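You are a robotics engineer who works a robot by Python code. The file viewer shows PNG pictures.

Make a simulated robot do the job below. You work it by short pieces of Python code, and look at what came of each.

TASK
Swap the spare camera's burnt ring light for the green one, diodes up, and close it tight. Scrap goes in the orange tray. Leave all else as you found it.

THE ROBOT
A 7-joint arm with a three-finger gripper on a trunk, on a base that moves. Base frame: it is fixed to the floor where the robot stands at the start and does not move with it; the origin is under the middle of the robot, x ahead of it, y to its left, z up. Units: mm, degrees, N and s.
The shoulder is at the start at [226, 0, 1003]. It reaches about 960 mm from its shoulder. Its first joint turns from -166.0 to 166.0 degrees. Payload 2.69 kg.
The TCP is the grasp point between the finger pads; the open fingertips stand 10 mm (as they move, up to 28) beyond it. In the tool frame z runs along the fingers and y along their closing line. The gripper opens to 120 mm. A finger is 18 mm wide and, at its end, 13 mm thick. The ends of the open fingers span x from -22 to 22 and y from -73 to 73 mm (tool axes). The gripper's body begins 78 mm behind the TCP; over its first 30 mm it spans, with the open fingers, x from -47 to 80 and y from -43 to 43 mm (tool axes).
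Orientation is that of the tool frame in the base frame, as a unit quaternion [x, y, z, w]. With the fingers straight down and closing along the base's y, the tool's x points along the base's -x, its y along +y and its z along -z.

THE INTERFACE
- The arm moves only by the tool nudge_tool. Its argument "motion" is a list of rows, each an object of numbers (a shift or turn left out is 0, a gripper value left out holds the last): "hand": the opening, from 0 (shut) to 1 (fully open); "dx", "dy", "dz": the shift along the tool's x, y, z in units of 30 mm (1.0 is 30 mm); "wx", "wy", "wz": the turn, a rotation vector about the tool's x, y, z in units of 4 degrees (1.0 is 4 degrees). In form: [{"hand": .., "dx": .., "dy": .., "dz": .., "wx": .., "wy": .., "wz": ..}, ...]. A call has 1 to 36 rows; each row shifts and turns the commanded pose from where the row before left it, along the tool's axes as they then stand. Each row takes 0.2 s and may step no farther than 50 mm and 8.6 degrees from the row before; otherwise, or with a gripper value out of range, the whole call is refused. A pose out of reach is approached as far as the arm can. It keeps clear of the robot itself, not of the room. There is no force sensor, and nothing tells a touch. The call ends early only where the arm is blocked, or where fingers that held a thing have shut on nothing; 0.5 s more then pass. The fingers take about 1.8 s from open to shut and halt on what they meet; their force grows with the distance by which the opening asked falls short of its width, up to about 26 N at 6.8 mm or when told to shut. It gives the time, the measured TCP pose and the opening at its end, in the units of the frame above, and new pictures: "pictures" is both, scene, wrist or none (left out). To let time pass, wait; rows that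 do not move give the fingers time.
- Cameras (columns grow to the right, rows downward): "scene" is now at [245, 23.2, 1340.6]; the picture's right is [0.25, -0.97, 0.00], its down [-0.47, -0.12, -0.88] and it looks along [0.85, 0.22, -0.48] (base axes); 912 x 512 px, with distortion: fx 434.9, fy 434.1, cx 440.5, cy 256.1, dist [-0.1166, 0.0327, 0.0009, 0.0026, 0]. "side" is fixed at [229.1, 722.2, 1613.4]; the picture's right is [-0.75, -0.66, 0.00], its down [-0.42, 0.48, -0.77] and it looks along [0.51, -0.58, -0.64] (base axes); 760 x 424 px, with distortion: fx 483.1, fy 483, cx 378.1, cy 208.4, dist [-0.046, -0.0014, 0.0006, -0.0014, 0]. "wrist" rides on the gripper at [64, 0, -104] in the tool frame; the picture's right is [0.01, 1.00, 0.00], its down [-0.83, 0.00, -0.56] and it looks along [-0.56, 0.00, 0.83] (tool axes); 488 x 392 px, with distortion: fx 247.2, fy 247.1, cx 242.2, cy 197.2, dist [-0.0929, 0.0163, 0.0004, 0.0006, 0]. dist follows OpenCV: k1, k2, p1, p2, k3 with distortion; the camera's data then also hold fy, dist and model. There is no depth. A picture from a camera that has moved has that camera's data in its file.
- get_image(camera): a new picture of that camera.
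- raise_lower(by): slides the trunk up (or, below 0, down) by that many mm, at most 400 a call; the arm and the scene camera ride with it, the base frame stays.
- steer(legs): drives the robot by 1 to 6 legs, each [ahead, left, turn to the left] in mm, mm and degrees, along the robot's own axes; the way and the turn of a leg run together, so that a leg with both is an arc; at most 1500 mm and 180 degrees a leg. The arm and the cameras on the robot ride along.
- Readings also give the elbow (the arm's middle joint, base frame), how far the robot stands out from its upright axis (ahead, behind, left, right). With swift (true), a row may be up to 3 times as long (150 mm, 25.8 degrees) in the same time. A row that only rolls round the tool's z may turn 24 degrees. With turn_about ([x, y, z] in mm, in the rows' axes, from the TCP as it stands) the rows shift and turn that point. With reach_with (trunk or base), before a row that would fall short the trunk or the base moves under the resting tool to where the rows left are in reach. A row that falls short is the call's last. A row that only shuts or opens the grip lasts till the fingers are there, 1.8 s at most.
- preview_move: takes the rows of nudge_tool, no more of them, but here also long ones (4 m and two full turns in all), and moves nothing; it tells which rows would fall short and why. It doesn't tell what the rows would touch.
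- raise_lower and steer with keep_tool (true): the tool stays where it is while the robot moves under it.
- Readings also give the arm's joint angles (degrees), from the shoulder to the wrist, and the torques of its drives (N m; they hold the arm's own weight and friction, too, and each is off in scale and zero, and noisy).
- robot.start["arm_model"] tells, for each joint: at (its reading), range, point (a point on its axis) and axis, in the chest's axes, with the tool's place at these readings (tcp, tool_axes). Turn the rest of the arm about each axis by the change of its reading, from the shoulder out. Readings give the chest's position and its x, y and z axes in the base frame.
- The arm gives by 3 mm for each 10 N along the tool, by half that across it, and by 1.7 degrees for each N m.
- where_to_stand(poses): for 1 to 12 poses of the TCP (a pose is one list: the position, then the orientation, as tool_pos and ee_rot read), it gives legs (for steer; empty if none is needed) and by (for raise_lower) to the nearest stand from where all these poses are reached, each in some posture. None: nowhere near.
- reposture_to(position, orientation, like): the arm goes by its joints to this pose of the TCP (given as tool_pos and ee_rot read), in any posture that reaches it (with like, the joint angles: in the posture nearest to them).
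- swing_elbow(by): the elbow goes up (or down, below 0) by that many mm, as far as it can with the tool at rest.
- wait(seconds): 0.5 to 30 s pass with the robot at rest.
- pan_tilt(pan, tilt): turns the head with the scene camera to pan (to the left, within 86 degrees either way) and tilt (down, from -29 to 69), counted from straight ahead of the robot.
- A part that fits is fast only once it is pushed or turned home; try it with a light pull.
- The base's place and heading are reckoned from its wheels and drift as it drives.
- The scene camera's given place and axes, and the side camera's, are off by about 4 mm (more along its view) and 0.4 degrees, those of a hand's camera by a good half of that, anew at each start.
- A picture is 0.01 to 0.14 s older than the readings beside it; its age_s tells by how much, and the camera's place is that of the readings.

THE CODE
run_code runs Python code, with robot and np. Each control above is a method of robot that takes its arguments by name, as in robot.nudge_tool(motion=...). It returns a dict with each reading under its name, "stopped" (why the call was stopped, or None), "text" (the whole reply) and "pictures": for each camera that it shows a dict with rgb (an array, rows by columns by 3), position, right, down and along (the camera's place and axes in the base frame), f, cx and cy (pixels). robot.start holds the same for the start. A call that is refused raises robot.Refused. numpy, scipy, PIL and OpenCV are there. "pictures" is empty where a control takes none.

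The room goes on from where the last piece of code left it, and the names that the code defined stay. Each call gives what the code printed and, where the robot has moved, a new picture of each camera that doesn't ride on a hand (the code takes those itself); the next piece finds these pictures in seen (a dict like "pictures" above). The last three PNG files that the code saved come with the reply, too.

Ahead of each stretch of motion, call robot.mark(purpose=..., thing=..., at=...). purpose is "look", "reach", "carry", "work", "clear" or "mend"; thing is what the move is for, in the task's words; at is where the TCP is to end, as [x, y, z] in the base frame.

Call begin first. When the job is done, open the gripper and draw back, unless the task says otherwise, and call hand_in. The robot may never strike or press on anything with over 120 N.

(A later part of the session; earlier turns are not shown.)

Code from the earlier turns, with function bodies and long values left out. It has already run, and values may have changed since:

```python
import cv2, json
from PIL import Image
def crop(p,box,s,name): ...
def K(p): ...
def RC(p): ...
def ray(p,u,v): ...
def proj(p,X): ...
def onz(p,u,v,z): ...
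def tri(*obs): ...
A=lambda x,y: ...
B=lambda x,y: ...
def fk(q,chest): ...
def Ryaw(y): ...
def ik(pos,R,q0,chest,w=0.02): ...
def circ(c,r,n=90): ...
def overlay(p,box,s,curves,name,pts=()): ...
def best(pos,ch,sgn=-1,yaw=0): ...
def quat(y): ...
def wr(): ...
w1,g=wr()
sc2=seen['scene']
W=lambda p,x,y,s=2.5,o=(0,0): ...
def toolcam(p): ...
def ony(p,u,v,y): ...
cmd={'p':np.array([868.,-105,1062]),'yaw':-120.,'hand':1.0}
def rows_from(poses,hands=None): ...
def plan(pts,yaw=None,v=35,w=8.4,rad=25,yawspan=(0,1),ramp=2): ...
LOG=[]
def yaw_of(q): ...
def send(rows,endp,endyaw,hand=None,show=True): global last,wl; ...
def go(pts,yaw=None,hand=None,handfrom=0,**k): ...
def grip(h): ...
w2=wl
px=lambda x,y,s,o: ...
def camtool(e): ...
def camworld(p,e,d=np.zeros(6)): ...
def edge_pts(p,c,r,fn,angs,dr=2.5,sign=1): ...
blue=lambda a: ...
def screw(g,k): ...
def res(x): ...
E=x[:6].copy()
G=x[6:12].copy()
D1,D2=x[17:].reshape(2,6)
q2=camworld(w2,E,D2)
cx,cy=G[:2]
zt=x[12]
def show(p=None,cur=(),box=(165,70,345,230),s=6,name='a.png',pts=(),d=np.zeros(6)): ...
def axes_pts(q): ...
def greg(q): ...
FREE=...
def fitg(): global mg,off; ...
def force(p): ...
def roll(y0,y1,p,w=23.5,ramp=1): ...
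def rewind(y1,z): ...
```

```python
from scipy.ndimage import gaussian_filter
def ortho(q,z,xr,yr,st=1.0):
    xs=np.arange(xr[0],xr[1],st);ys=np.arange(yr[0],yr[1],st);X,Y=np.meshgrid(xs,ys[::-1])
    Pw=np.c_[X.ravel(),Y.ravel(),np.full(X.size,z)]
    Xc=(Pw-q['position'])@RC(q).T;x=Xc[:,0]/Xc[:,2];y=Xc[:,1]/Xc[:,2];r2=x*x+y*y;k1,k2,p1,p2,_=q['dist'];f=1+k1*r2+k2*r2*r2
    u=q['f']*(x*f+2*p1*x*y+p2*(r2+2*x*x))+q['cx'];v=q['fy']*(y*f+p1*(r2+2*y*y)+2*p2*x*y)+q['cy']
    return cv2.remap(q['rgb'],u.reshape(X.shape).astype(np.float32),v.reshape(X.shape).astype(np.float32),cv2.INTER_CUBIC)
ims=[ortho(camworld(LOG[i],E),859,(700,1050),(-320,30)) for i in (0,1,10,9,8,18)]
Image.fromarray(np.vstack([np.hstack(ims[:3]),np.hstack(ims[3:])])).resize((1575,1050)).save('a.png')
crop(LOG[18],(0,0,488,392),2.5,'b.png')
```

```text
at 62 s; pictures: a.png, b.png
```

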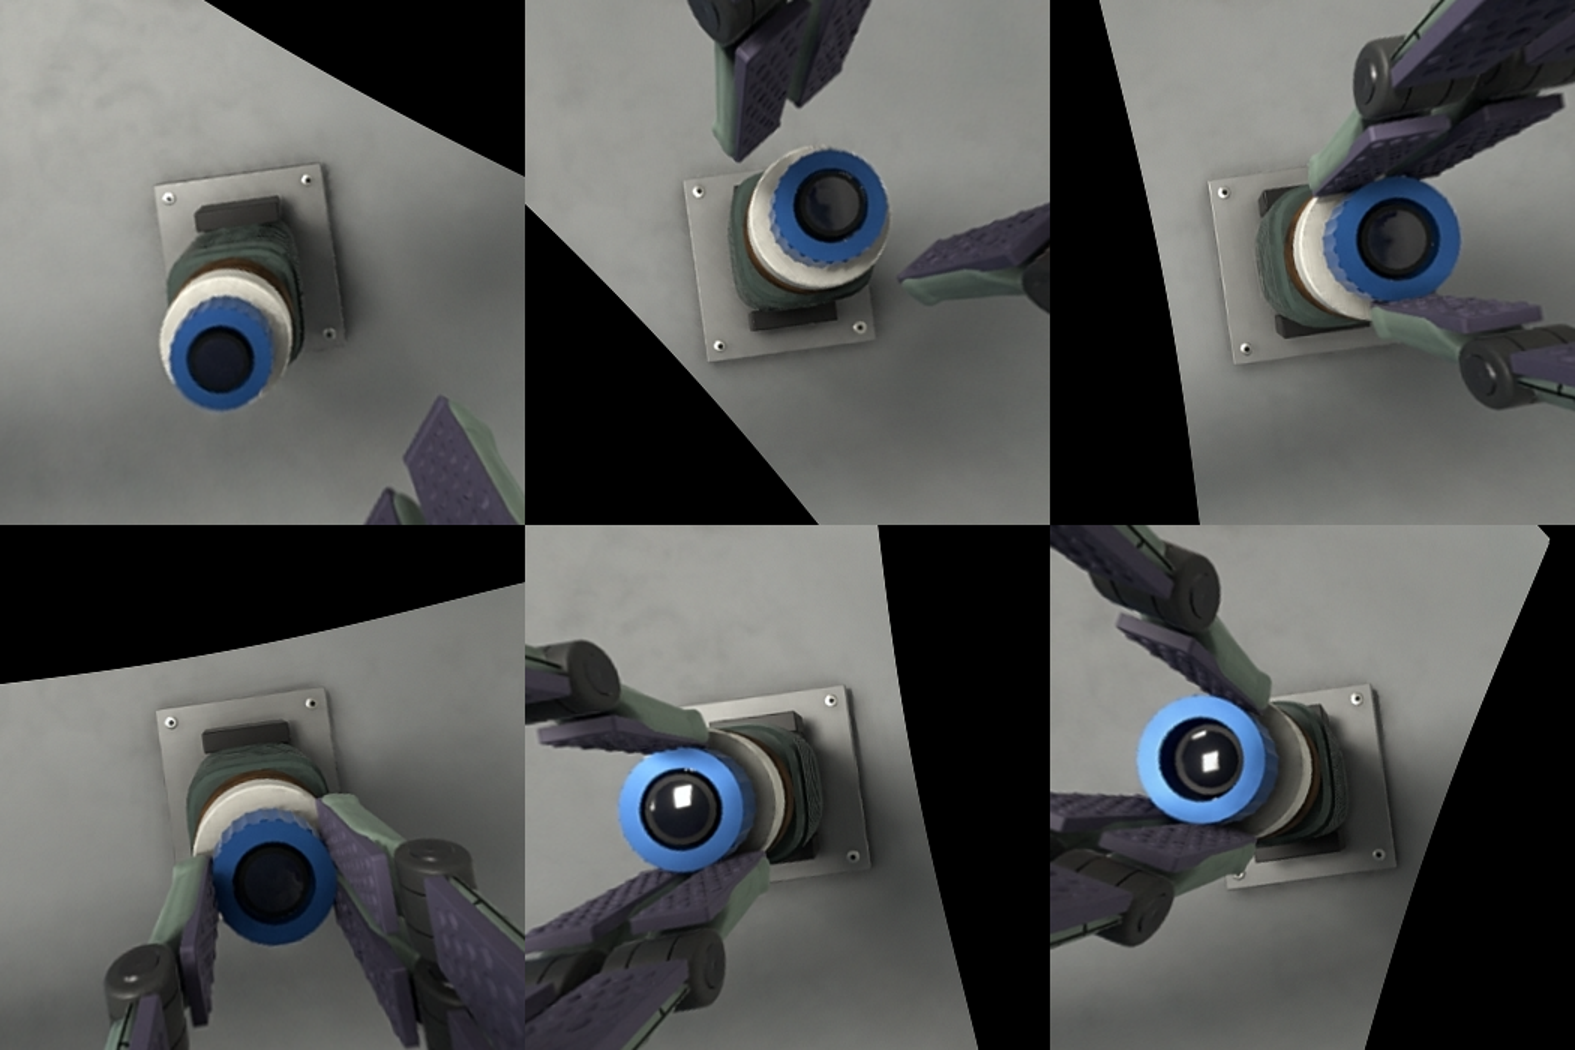

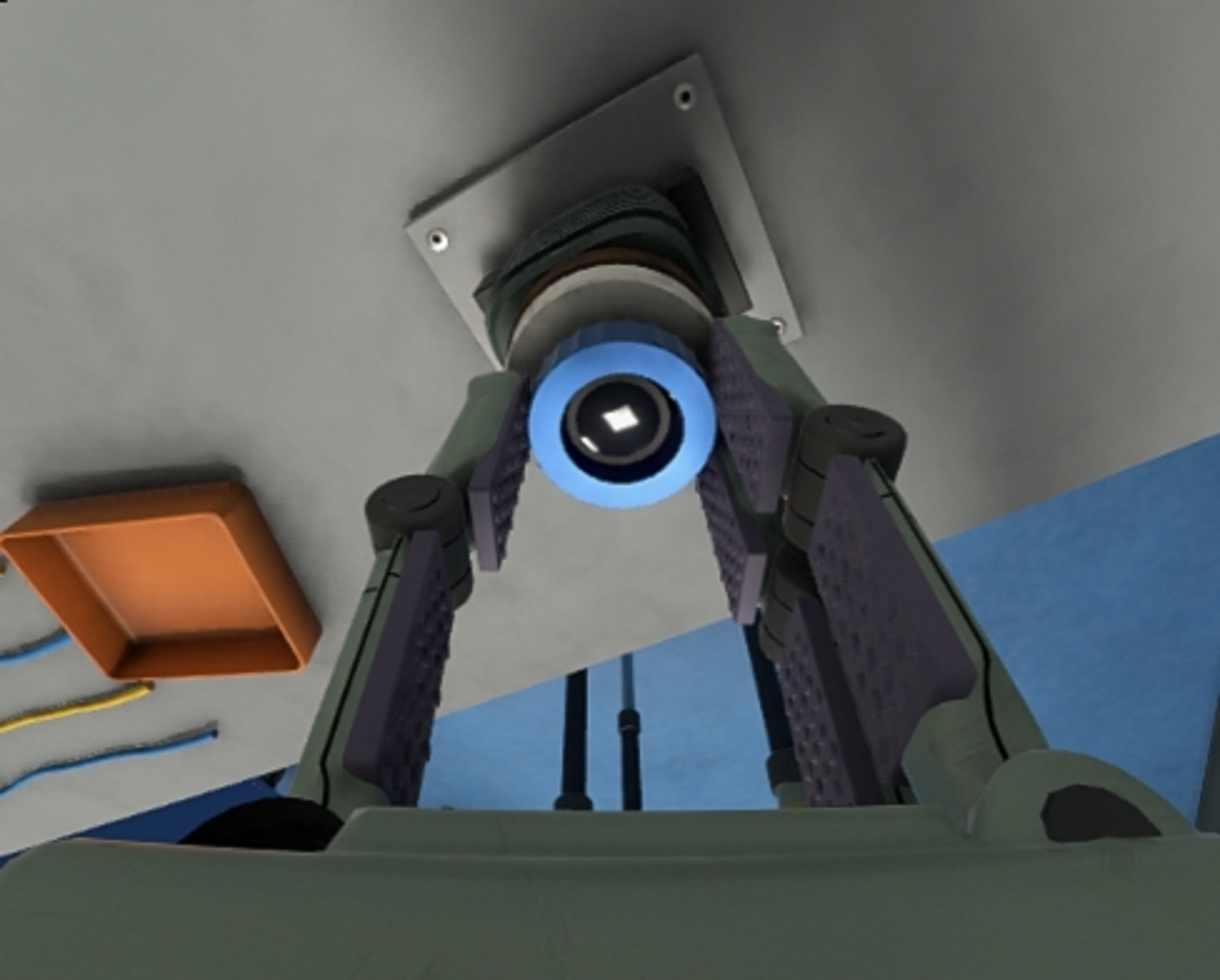

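```python
def hp(im): g=im.astype(float).mean(2); return (gaussian_filter(g,1.5)-gaussian_filter(g,6))[8:-8,8:-8]
def ncc(a,b): a=a-a.mean();b=b-b.mean();return (a*b).sum()/np.sqrt((a*a).sum()*(b*b).sum())
def tablez(i,j,xr,yr):
    zs=np.arange(848,872,.5);v=[ncc(hp(ortho(camworld(LOG[i],E),z,xr,yr)),hp(ortho(camworld(LOG[j],E),z,xr,yr))) for z in zs];return zs[np.argmax(v)],round(max(v),2)
for i,j,xr,yr in[(10,8,(790,880),(-60,30)),(0,1,(730,810),(-70,30)),(0,10,(760,870),(-60,30)),(0,8,(780,900),(-60,10)),(10,8,(840,900),(-320,-250)),(1,18,(930,1010),(-80,0)),(0,1,(810,950),(-300,-260))]: print(i,j,tablez(i,j,xr,yr))
q=camworld(LOG[18],E)
for a in[(0,540),(228,513),(305,668),(110,678)]: print(onz(*W(q,*a),886))
print(tri(W(q,228,513),(sc2,503,362)),tri(W(q,305,668),W(camworld(w2,E),1172,418)))
```

```text
10 8 (np.float64(858.0), np.float64(0.5))
0 1 (np.float64(857.5), np.float64(0.67))
0 10 (np.float64(863.0), np.float64(0.18))
0 8 (np.float64(852.5), np.float64(0.07))
10 8 (np.float64(862.5), np.float64(0.76))
1 18 (np.float64(863.0), np.float64(0.03))
0 1 (np.float64(849.0), np.float64(0.18))
[863.55 179.78 886.  ]
[835.97  52.05 886.  ]
[734.81  80.71 886.  ]
[763.45 203.3  886.  ]
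(array([838.3,  53.9, 889.5]), [4.2, 4.2]) (array([734.9,  81.6, 887.6]), [1.8, 1.8])
at 62 s; pictures: none, as the robot has not moved
```

```python
NP=np.array([762.,-38])
def chain(segs):
    sv=(cmd['p'].copy(),cmd['yaw']);ps=[]
    for pts,yaw,k in segs:
        a=plan(pts,yaw,**k);ps+=a;cmd['p'],cmd['yaw']=a[-1][0].copy(),a[-1][1]
    cmd['p'],cmd['yaw']=sv;return ps
def run(ps,hands={}):
    hs=[hands.get(i) for i in range(len(ps))];h=hands[max(hands)] if hands else None
    return send(rows_from(ps,hs),ps[-1][0],ps[-1][1],h)
ps=chain([([(867.1,-145.2,1022)],None,dict(v=7,ramp=0)),([(867.1,-145.2,1036),(*NP,1020),(*NP,898)],-125,dict(v=32,rad=55,yawspan=(.05,.8)))])
print(len(ps),robot.preview_move(motion=rows_from(ps))['text'])
robot.mark(purpose='carry',thing="the blue lock ring, to the table",at=[*NP,890])
run(ps);print(force(wl))
crop(wl,(0,0,488,392),2.5,'a.png')
```

```text
17 every row is in reach
#19 t 65.4 cmd [762. -38. 898.] -125.0 | read [761.6, -38.2, 897.4] -125.0 [0.887, 0.462, -0.001, 0.0] open 40.3 
   q [62.9, 100.7, -77.1, 112.8, -75.1, 97.6, -2.9] tq [0.28, 15.43, 7.53, -2.3, -0.14, -0.18, 0.07] chest [224.5, -0.7, 1002.6] camtcp [761.93 -38.14 896.81]
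(array([ 0.4,  0.2, -1.2]), np.float64(0.05))
at 65 s; pictures: scene, side, a.png
```

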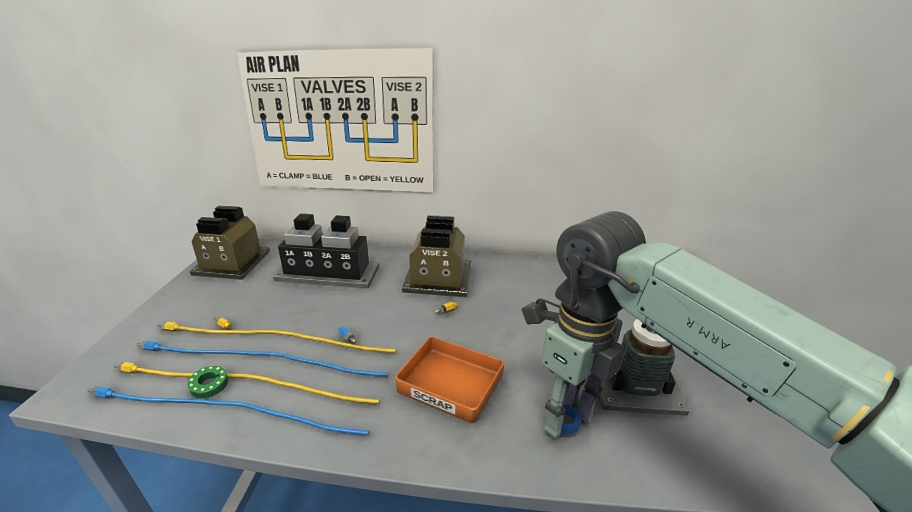

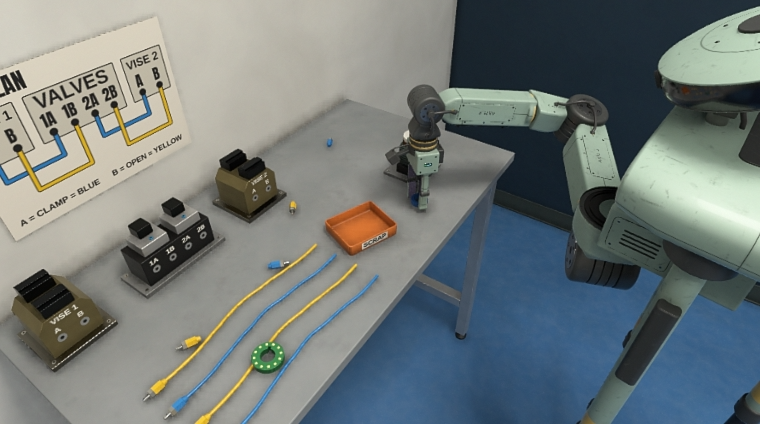

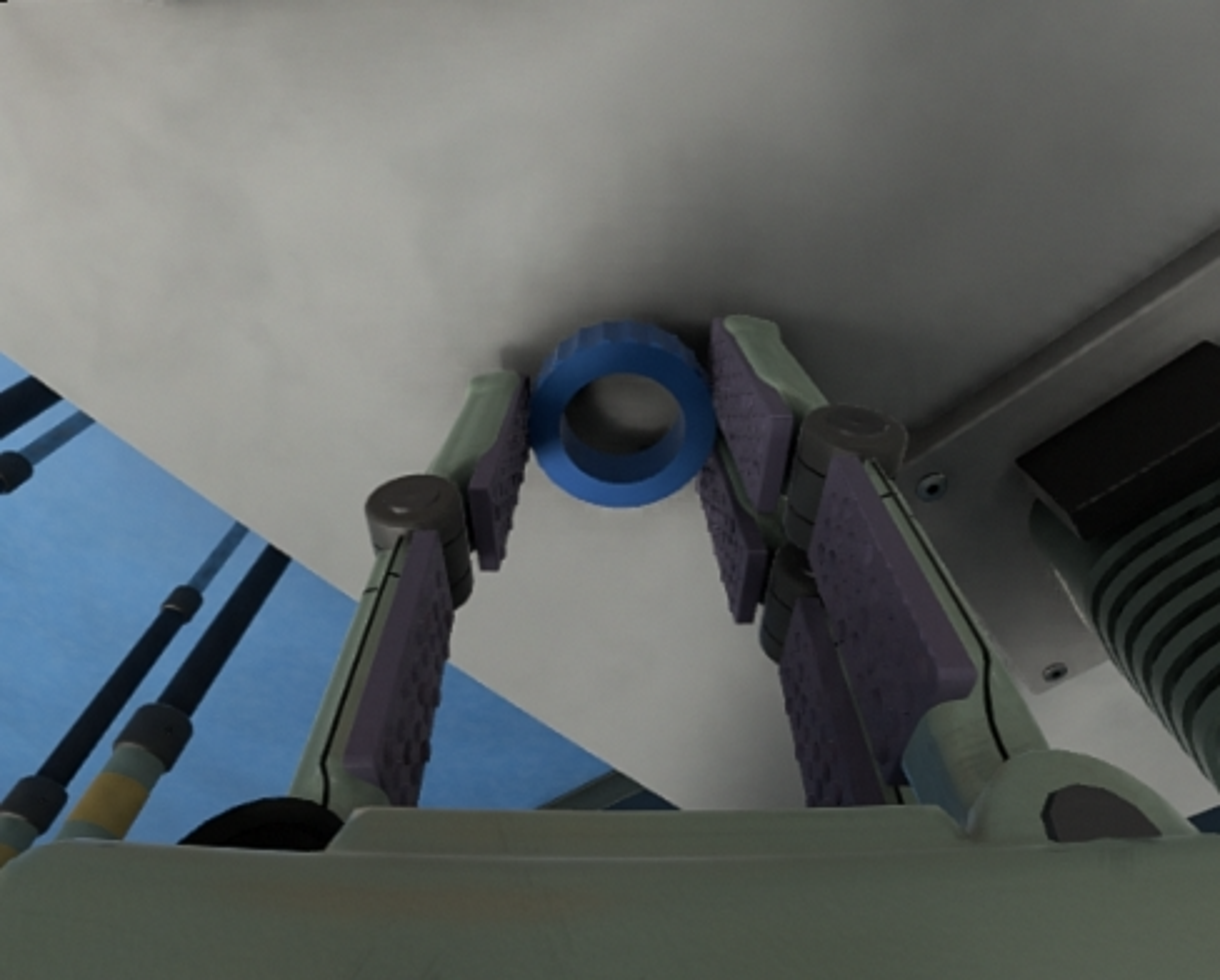

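```python
FREE.append((wl['q'],wl['tq']));fitg()
q=camworld(wl,E)
print(proj(q,screw(G,1))*2.5+1.25,proj(q,screw(G,2))*2.5+1.25)
q0=camworld(w1,E,D1)
pc=tri(W(q2,983,518,6,(160,10)),W(q0,63,486,7,(185,50)));print('plate corner',pc)
print('corner2',tri(W(q2,402,45,6,(160,10)),W(q,1030,697)))
a=np.radians(G[2]);ex=np.array([np.cos(a),np.sin(a),0]);ey=np.array([-np.sin(a),np.cos(a),0])
cur=[np.array([np.r_[G[:2],z]+ey*60+ex*t for t in np.linspace(-55,55,20)]) for z in (867,859)]
bright=dict(wl);bright['rgb']=np.clip(wl['rgb'].astype(float)*2,0,255).astype(np.uint8)
show(bright,cur,box=(340,70,488,220),s=7)
print(tablez(0,19,(690,770),(-10,60)),tablez(1,19,(720,790),(0,50)))
```

```text
[[926.18 487.16]] [[1051.37  671.33]]
plate corner (array([805.5, -94.1, 866.4]), [0.1, 0.1])
corner2 (array([ 820.4, -211. ,  868.7]), [0.7, 0.7])
(np.float64(858.5), np.float64(0.85)) (np.float64(848.5), np.float64(0.32))
at 65 s; pictures: a.png
```

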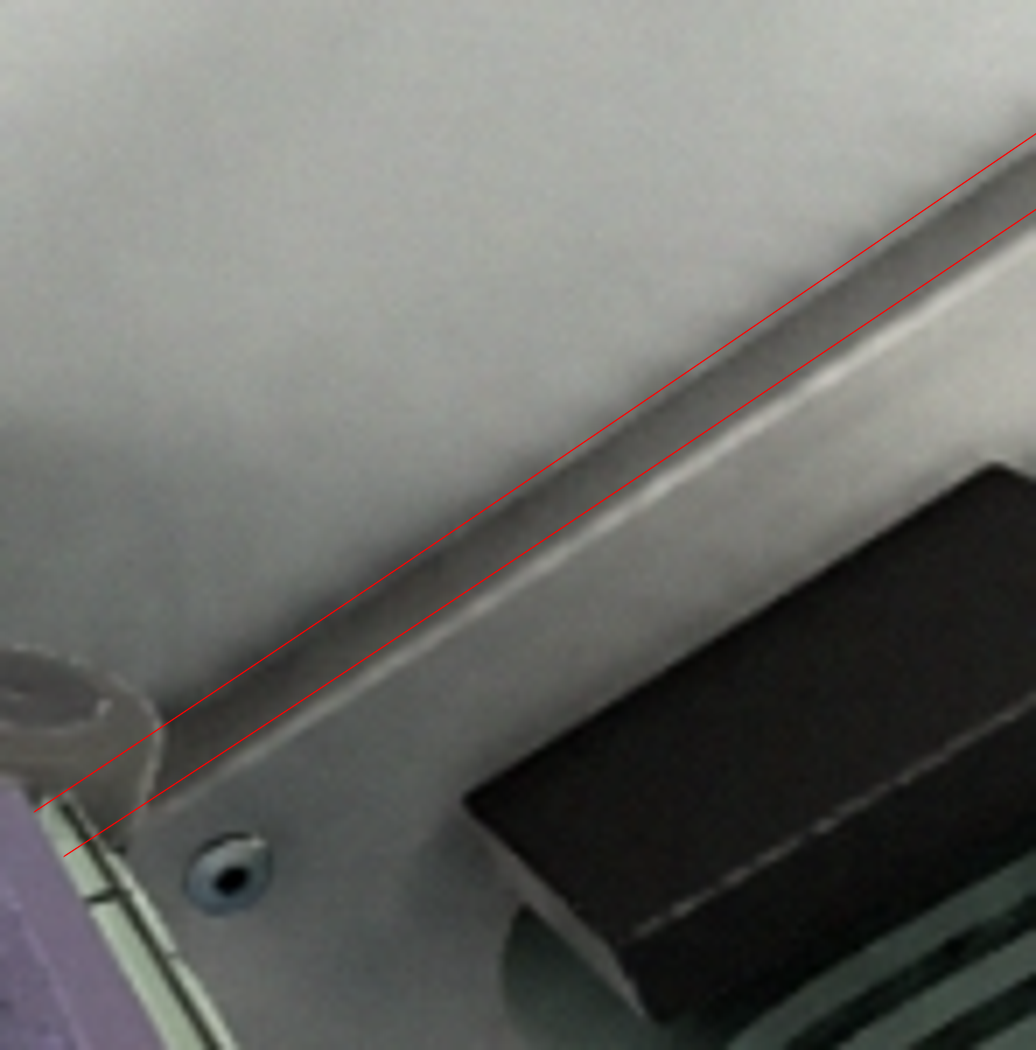

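```python
go([(*NP,888.2)],v=5,ramp=1);print(force(wl))
show(cur=[circ((*NP,858.7+12),13.36)])
```

```text
#20 t 66.1 cmd [762.  -38.  888.2] -125.0 | read [762.4, -38.9, 889.8] -125.0 [0.887, 0.462, 0.0, 0.0] open 40.3 
   q [62.9, 100.1, -77.9, 113.2, -75.9, 96.9, -2.8] tq [-0.09, 14.67, 6.5, -2.3, 0.06, 0.06, 0.0] chest [224.3, -0.7, 1002.8] camtcp [761.82 -39.04 889.1 ]
(array([-0.6, -0.1, -3.2]), np.float64(-0.03))
at 66 s; pictures: scene, side, a.png
```

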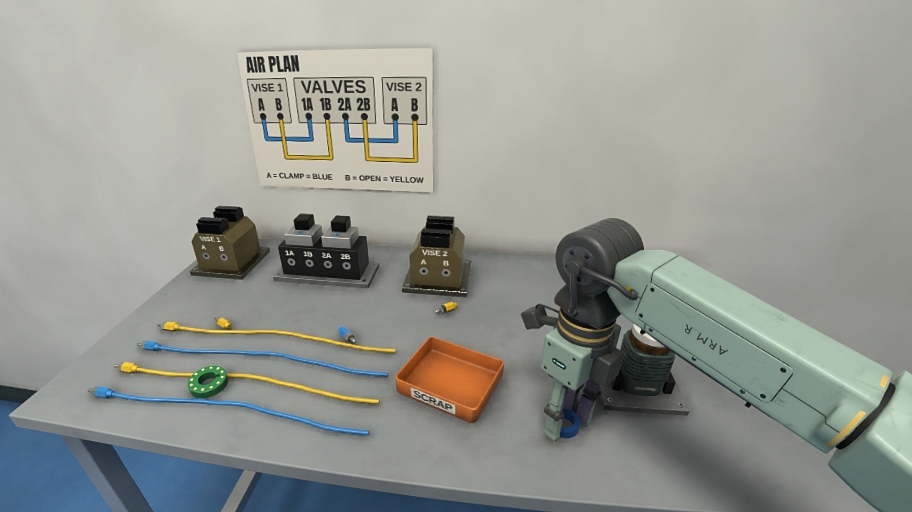

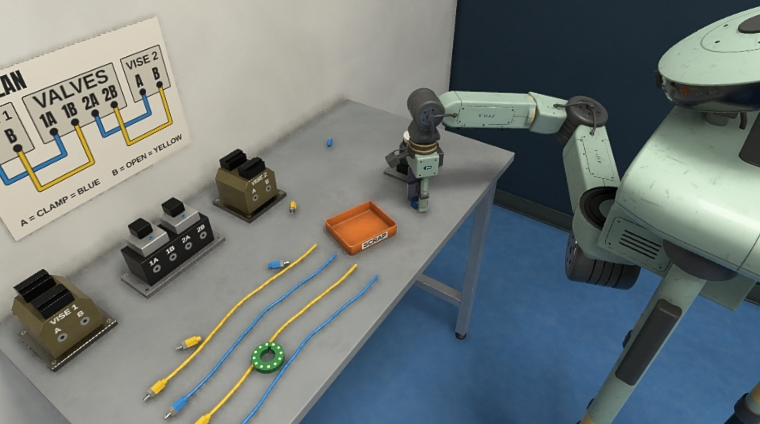

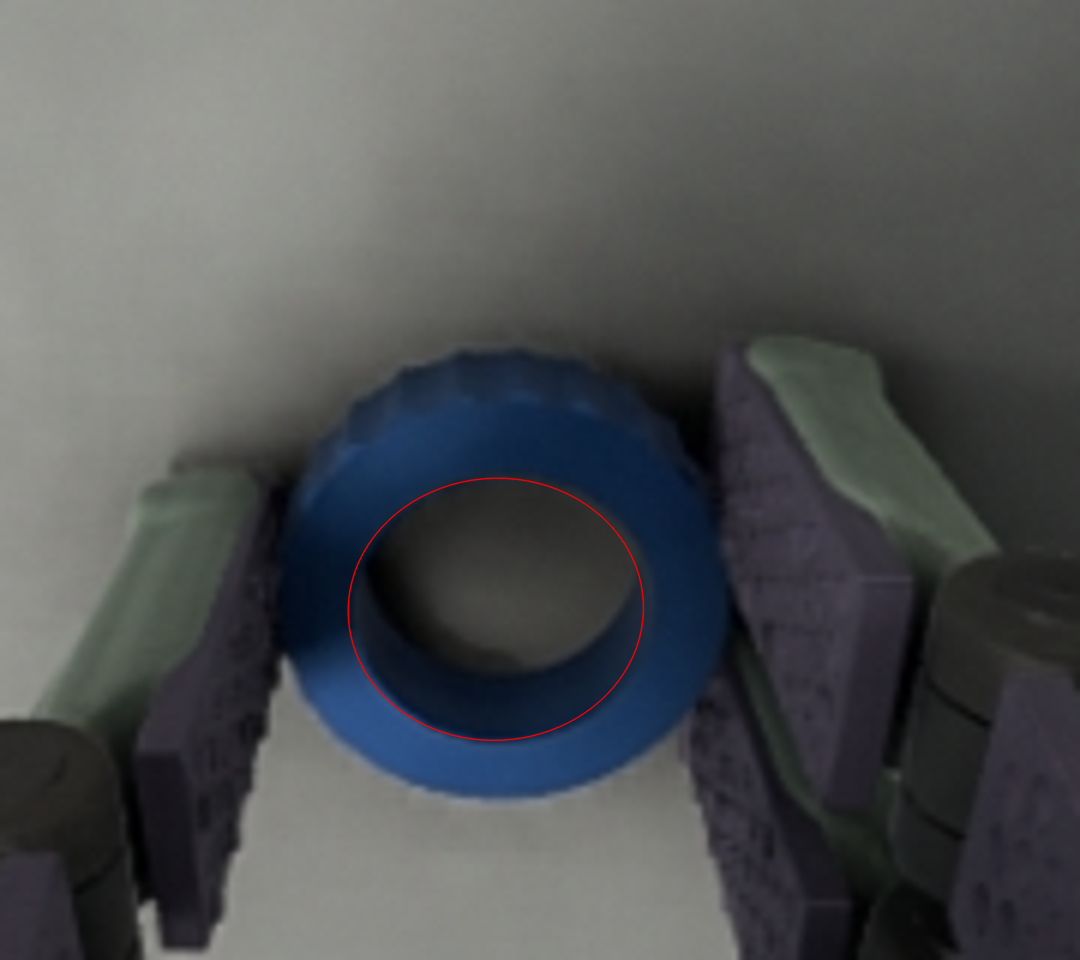

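```python
robot.mark(purpose='clear',thing="the blue lock ring",at=[*NP,888])
grip(0.46)
robot.mark(purpose='reach',thing="the white diffuser ring",at=[867,-145,988])
go([(*NP,1030),(867.1,-145.2,1040),(867.1,-145.2,1018)],-92,hand=0.6,handfrom=2,rad=55,yawspan=(.1,.9));FREE.append((wl['q'],wl['tq']));fitg()
show(cur=[circ((cx,cy,zt-12),28)],box=(185,75,315,205),s=8)
```

```text
#21 t 66.8 cmd [762.  -38.  888.2] -125.0 | read [761.9, -38.1, 888.0] -125.0 [0.887, 0.462, 0.0, 0.0] open 55.2 
   q [63.0, 99.9, -78.1, 113.3, -76.1, 96.8, -2.7] tq [-0.04, 15.94, 8.04, -2.24, -0.08, -0.03, 0.01] chest [224.5, -0.7, 1002.6] camtcp [761.42 -38.04 886.5 ]
#22 t 69.4 cmd [ 867.1 -145.2 1018. ] -92.0 | read [866.1, -144.7, 1018.5] -91.8 [0.718, 0.696, -0.001, -0.002] open 72.4 
   q [55.2, 110.0, -76.2, 74.8, -73.4, 108.0, -63.4] tq [0.36, 19.81, 6.96, -2.38, -0.14, -0.19, 0.07] chest [224.4, -0.8, 1002.9] camtcp [ 866.87 -146.22 1017.41]
at 69 s; pictures: scene, side, a.png
```

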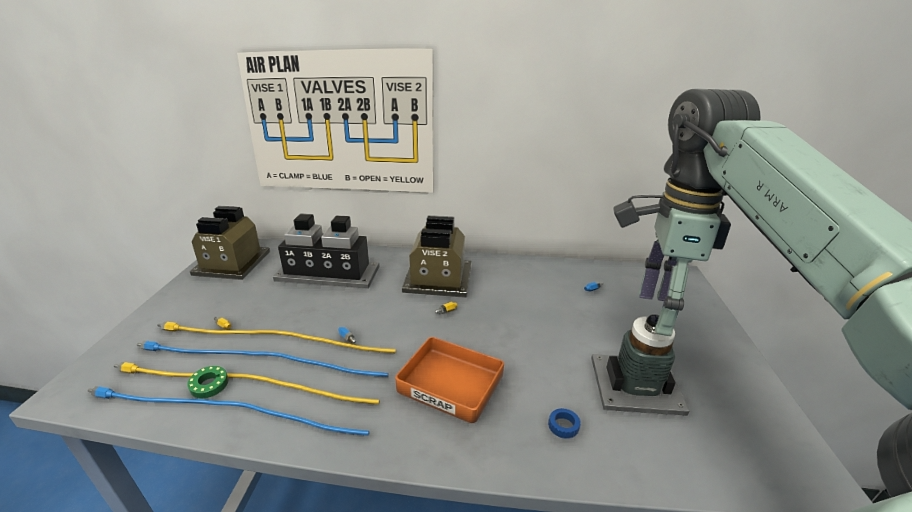

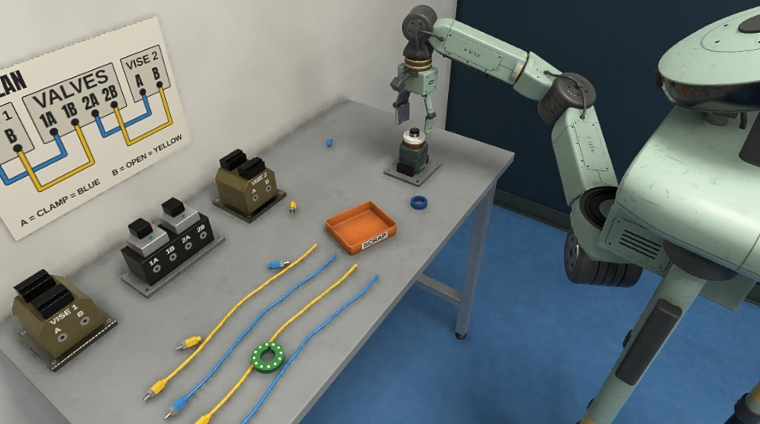

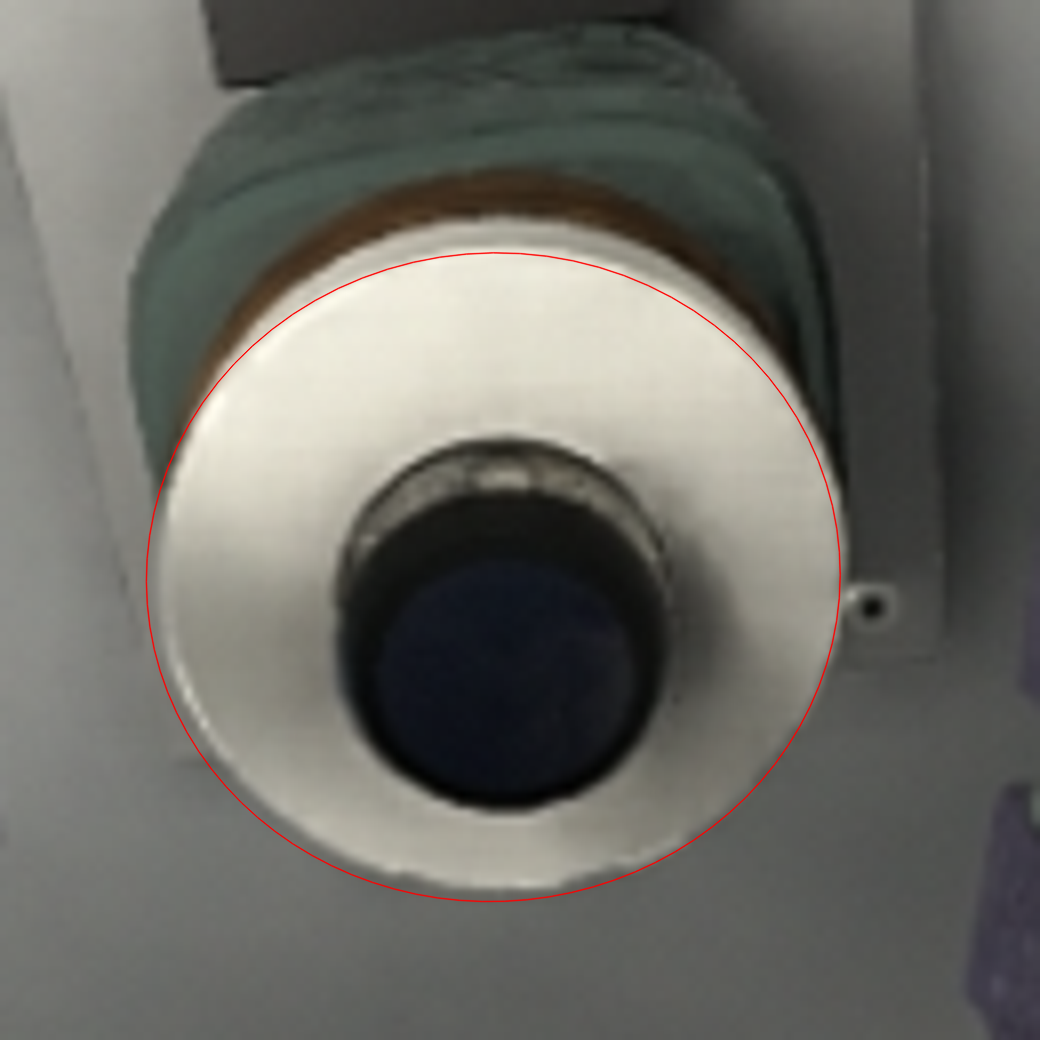

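```python
go([(867.6,-144.8,1005),(867.6,-144.8,988)],v=12,rad=5,ramp=1)
show(cur=[circ((*cmd['p'][:2],zt-12),28)],name='a.png')
```

```text
#23 t 70.5 cmd [ 867.6 -144.8  988. ] -92.0 | read [867.5, -144.7, 987.7] -91.9 [0.719, 0.695, -0.001, -0.001] open 72.4 
   q [56.3, 107.6, -77.5, 78.1, -74.7, 105.5, -62.2] tq [-0.56, 20.13, 7.2, -2.19, -0.09, -0.1, 0.06] chest [224.5, -0.7, 1002.9] camtcp [ 866.83 -145.96  987.5 ]
at 71 s; pictures: scene, side, a.png
```

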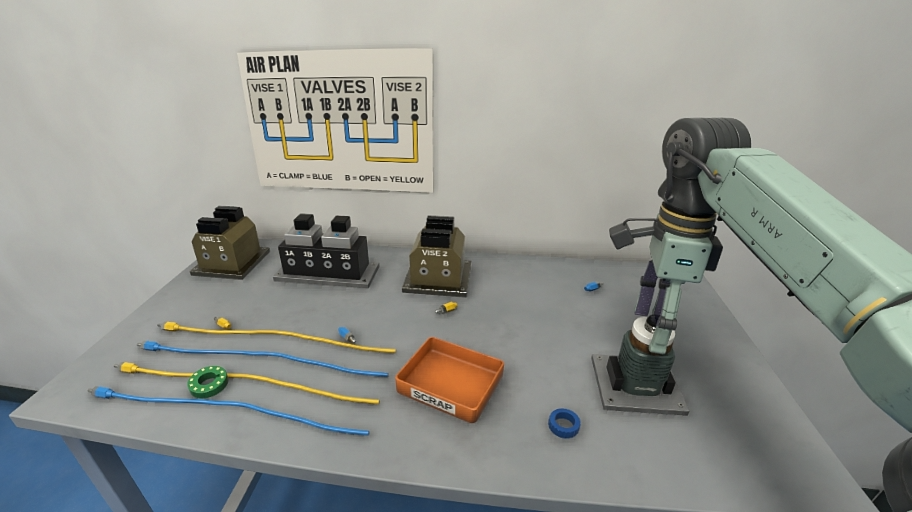

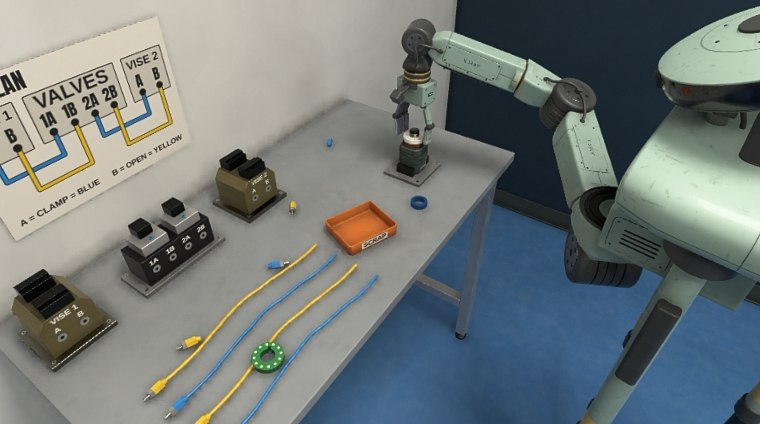

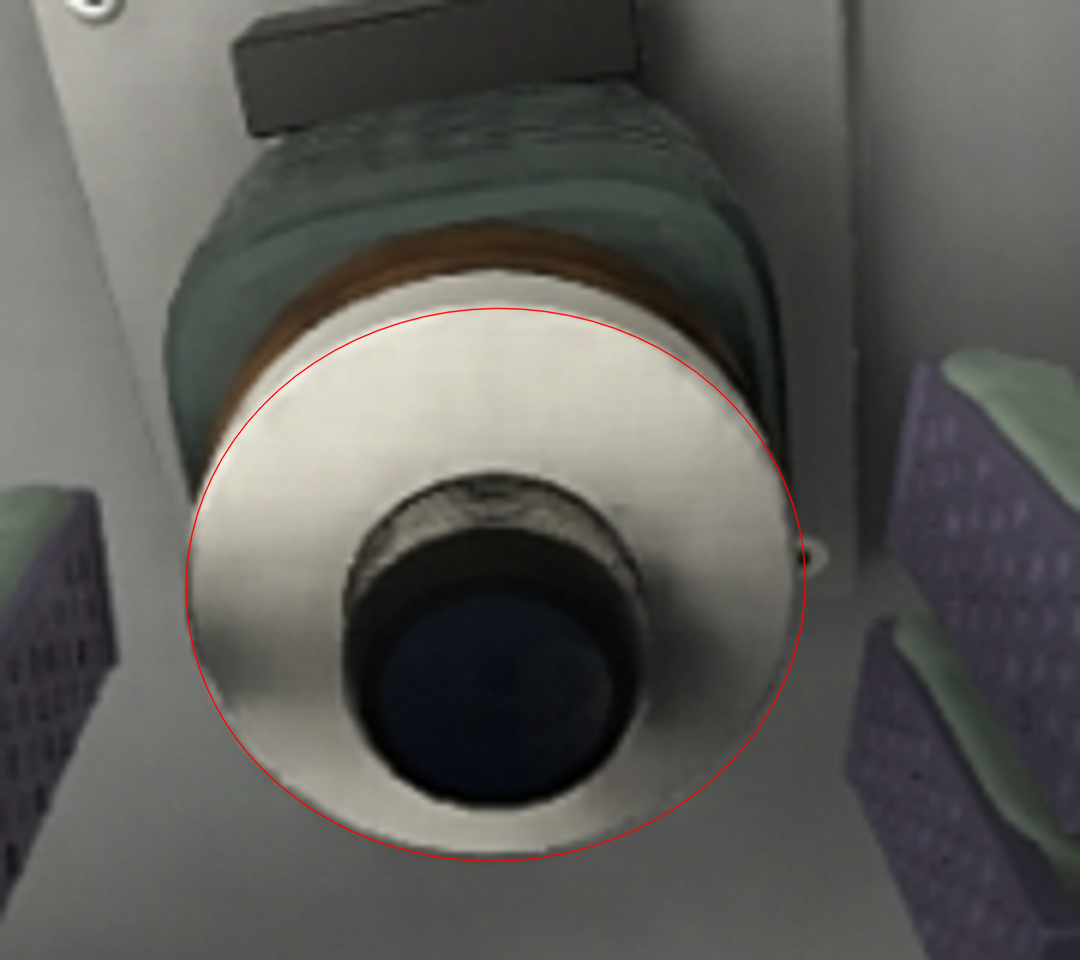

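```python
grip(0.40);print(force(wl));wd0=wl
show(cur=[circ((*cmd['p'][:2],zt-12),28)],name='a.png')
DP=np.array([880.,-18])
robot.mark(purpose='carry',thing="the white diffuser ring, to the table",at=[*DP,889])
go([(867.6,-144.8,1020)],v=8,ramp=1);print(force(wl));wd1=wl
show(cur=[circ((*cmd['p'][:2],zt-12+32),28)],name='b.png')
```

```text
#24 t 71.8 cmd [ 867.6 -144.8  988. ] -92.0 | read [867.5, -144.6, 987.7] -91.9 [0.719, 0.695, -0.001, -0.002] open 55.0 
   q [56.3, 107.6, -77.5, 78.1, -74.7, 105.5, -62.2] tq [-0.13, 20.25, 7.55, -2.6, -0.07, -0.11, 0.01] chest [224.5, -0.7, 1002.9] camtcp [ 866.69 -145.71  987.52]
(array([0.1, 0.1, 0.8]), np.float64(-0.02))
#25 t 73.2 cmd [ 867.6 -144.8 1020. ] -92.0 | read [868.1, -145.3, 1020.4] -91.9 [0.719, 0.695, -0.001, -0.002] open 55.0 
   q [55.0, 110.2, -76.1, 74.3, -73.4, 108.2, -63.6] tq [-0.35, 20.67, 7.01, -2.38, -0.05, -0.1, 0.0] chest [224.5, -0.7, 1002.9] camtcp [ 866.39 -145.81 1020.32]
(array([-0.1,  0.3,  0.5]), np.float64(-0.04))
at 73 s; pictures: scene, side, a.png, b.png
```

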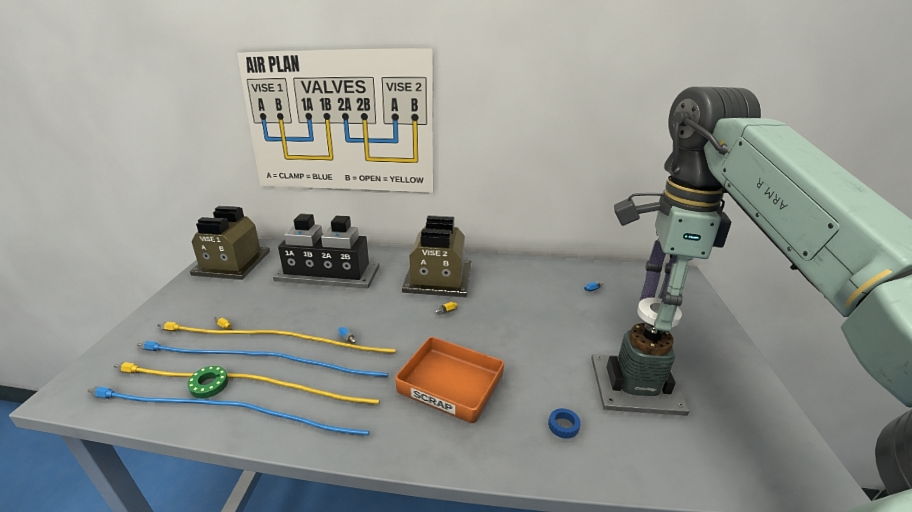

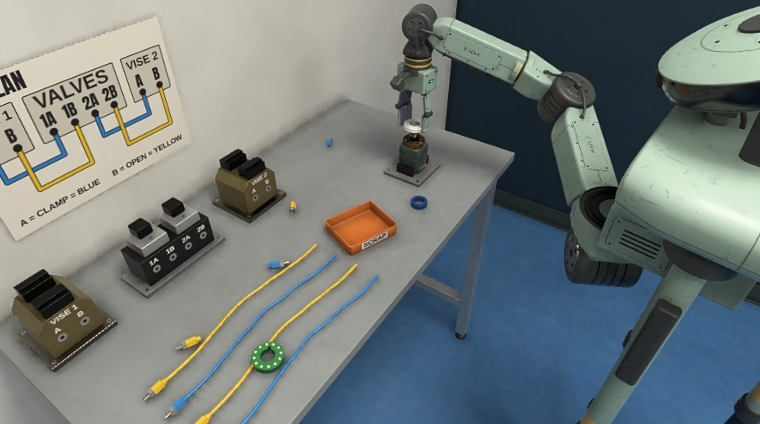

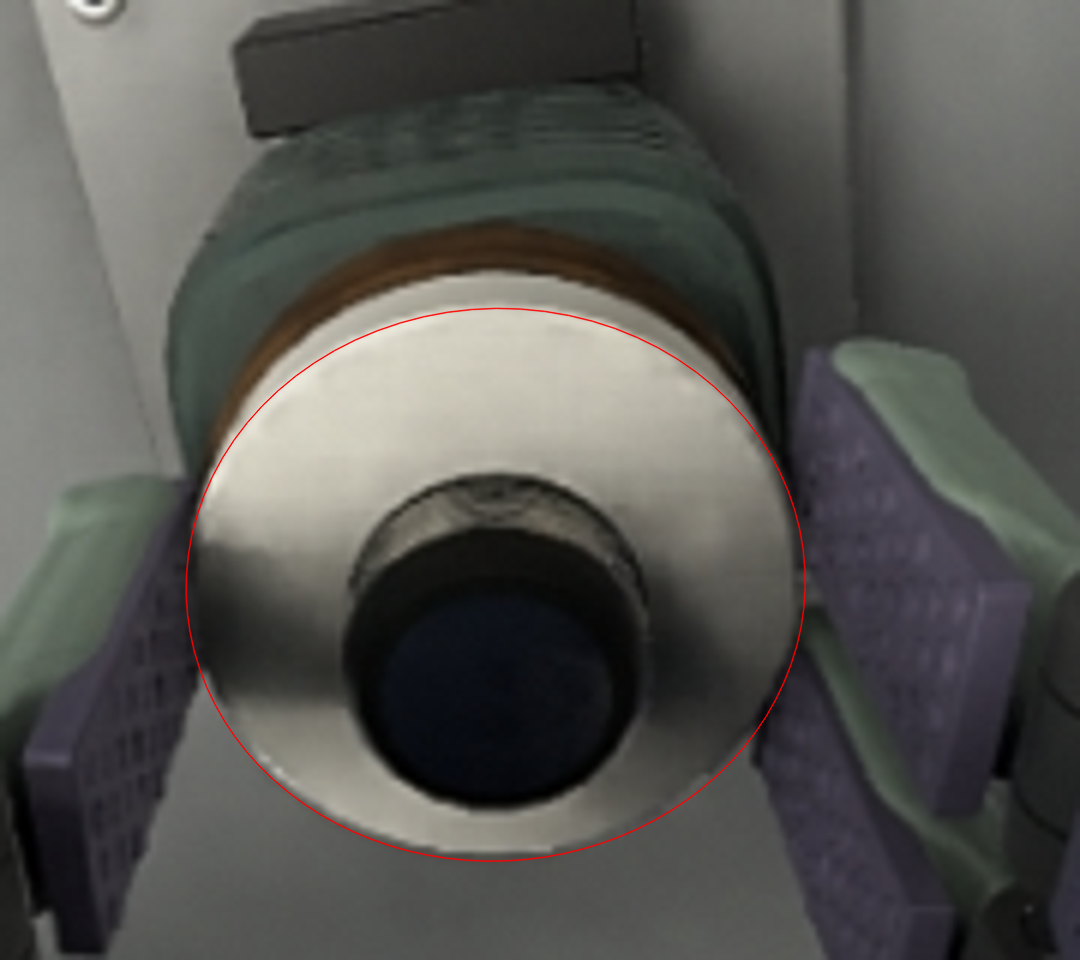

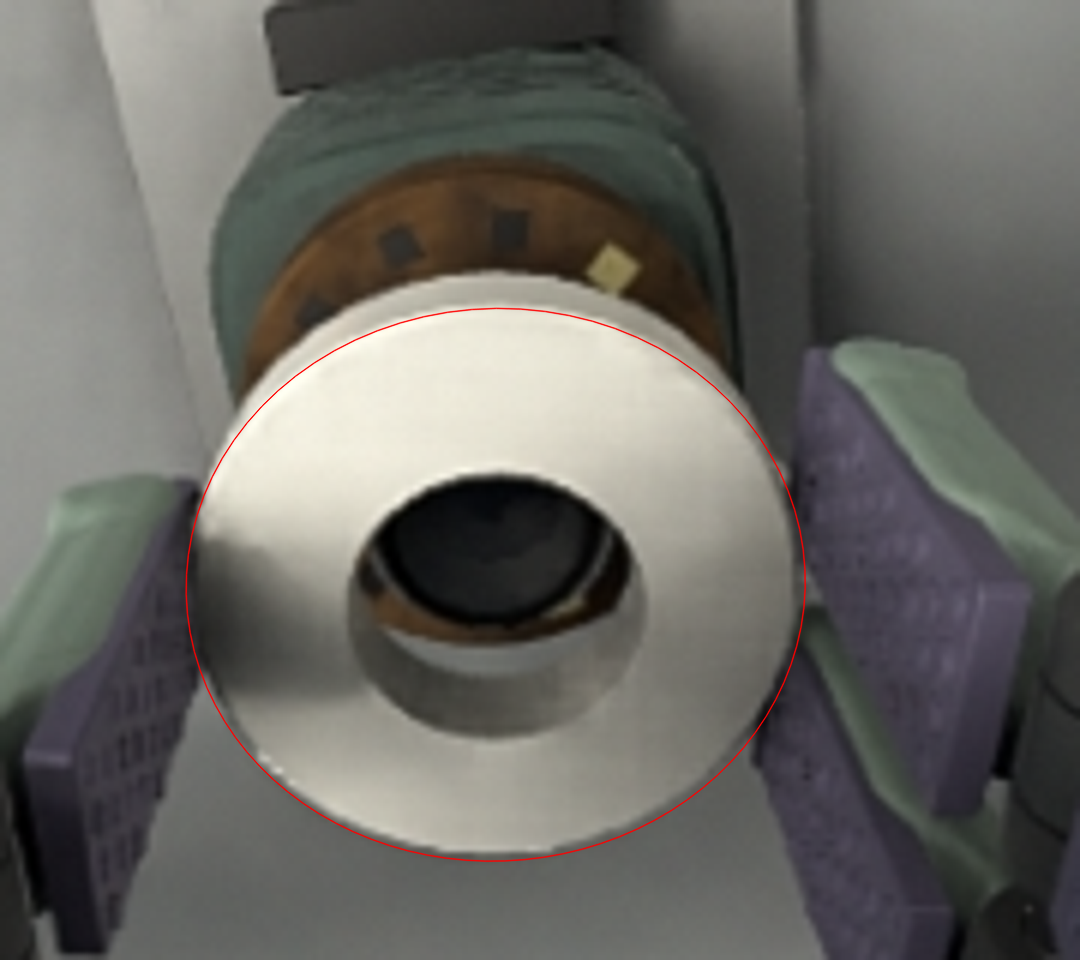

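```python
ps=chain([([(*DP,1022),(*DP,897)],None,dict(v=35,rad=55)),([(*DP,888.8)],None,dict(v=4.5,ramp=0))])
run(ps);print(force(wl));wd2=wl
show(cur=[circ((*DP,859.3+12),28)],name='a.png')
crop(seen['scene'],(615,300,690,375),12,'b.png')
```

```text
#26 t 75.9 cmd [880.  -18.  888.8] -92.0 | read [879.7, -17.5, 890.4] -91.9 [0.719, 0.695, -0.001, -0.002] open 55.0 
   q [46.6, 102.0, -84.5, 87.4, -78.1, 96.1, -46.0] tq [0.18, 18.96, 7.24, -1.55, -0.05, -0.29, 0.06] chest [224.3, -0.8, 1003.0] camtcp [881.59 -18.41 889.72]
(array([ 0.2,  0.6, -2.3]), np.float64(0.02))
at 76 s; pictures: scene, side, a.png, b.png
```

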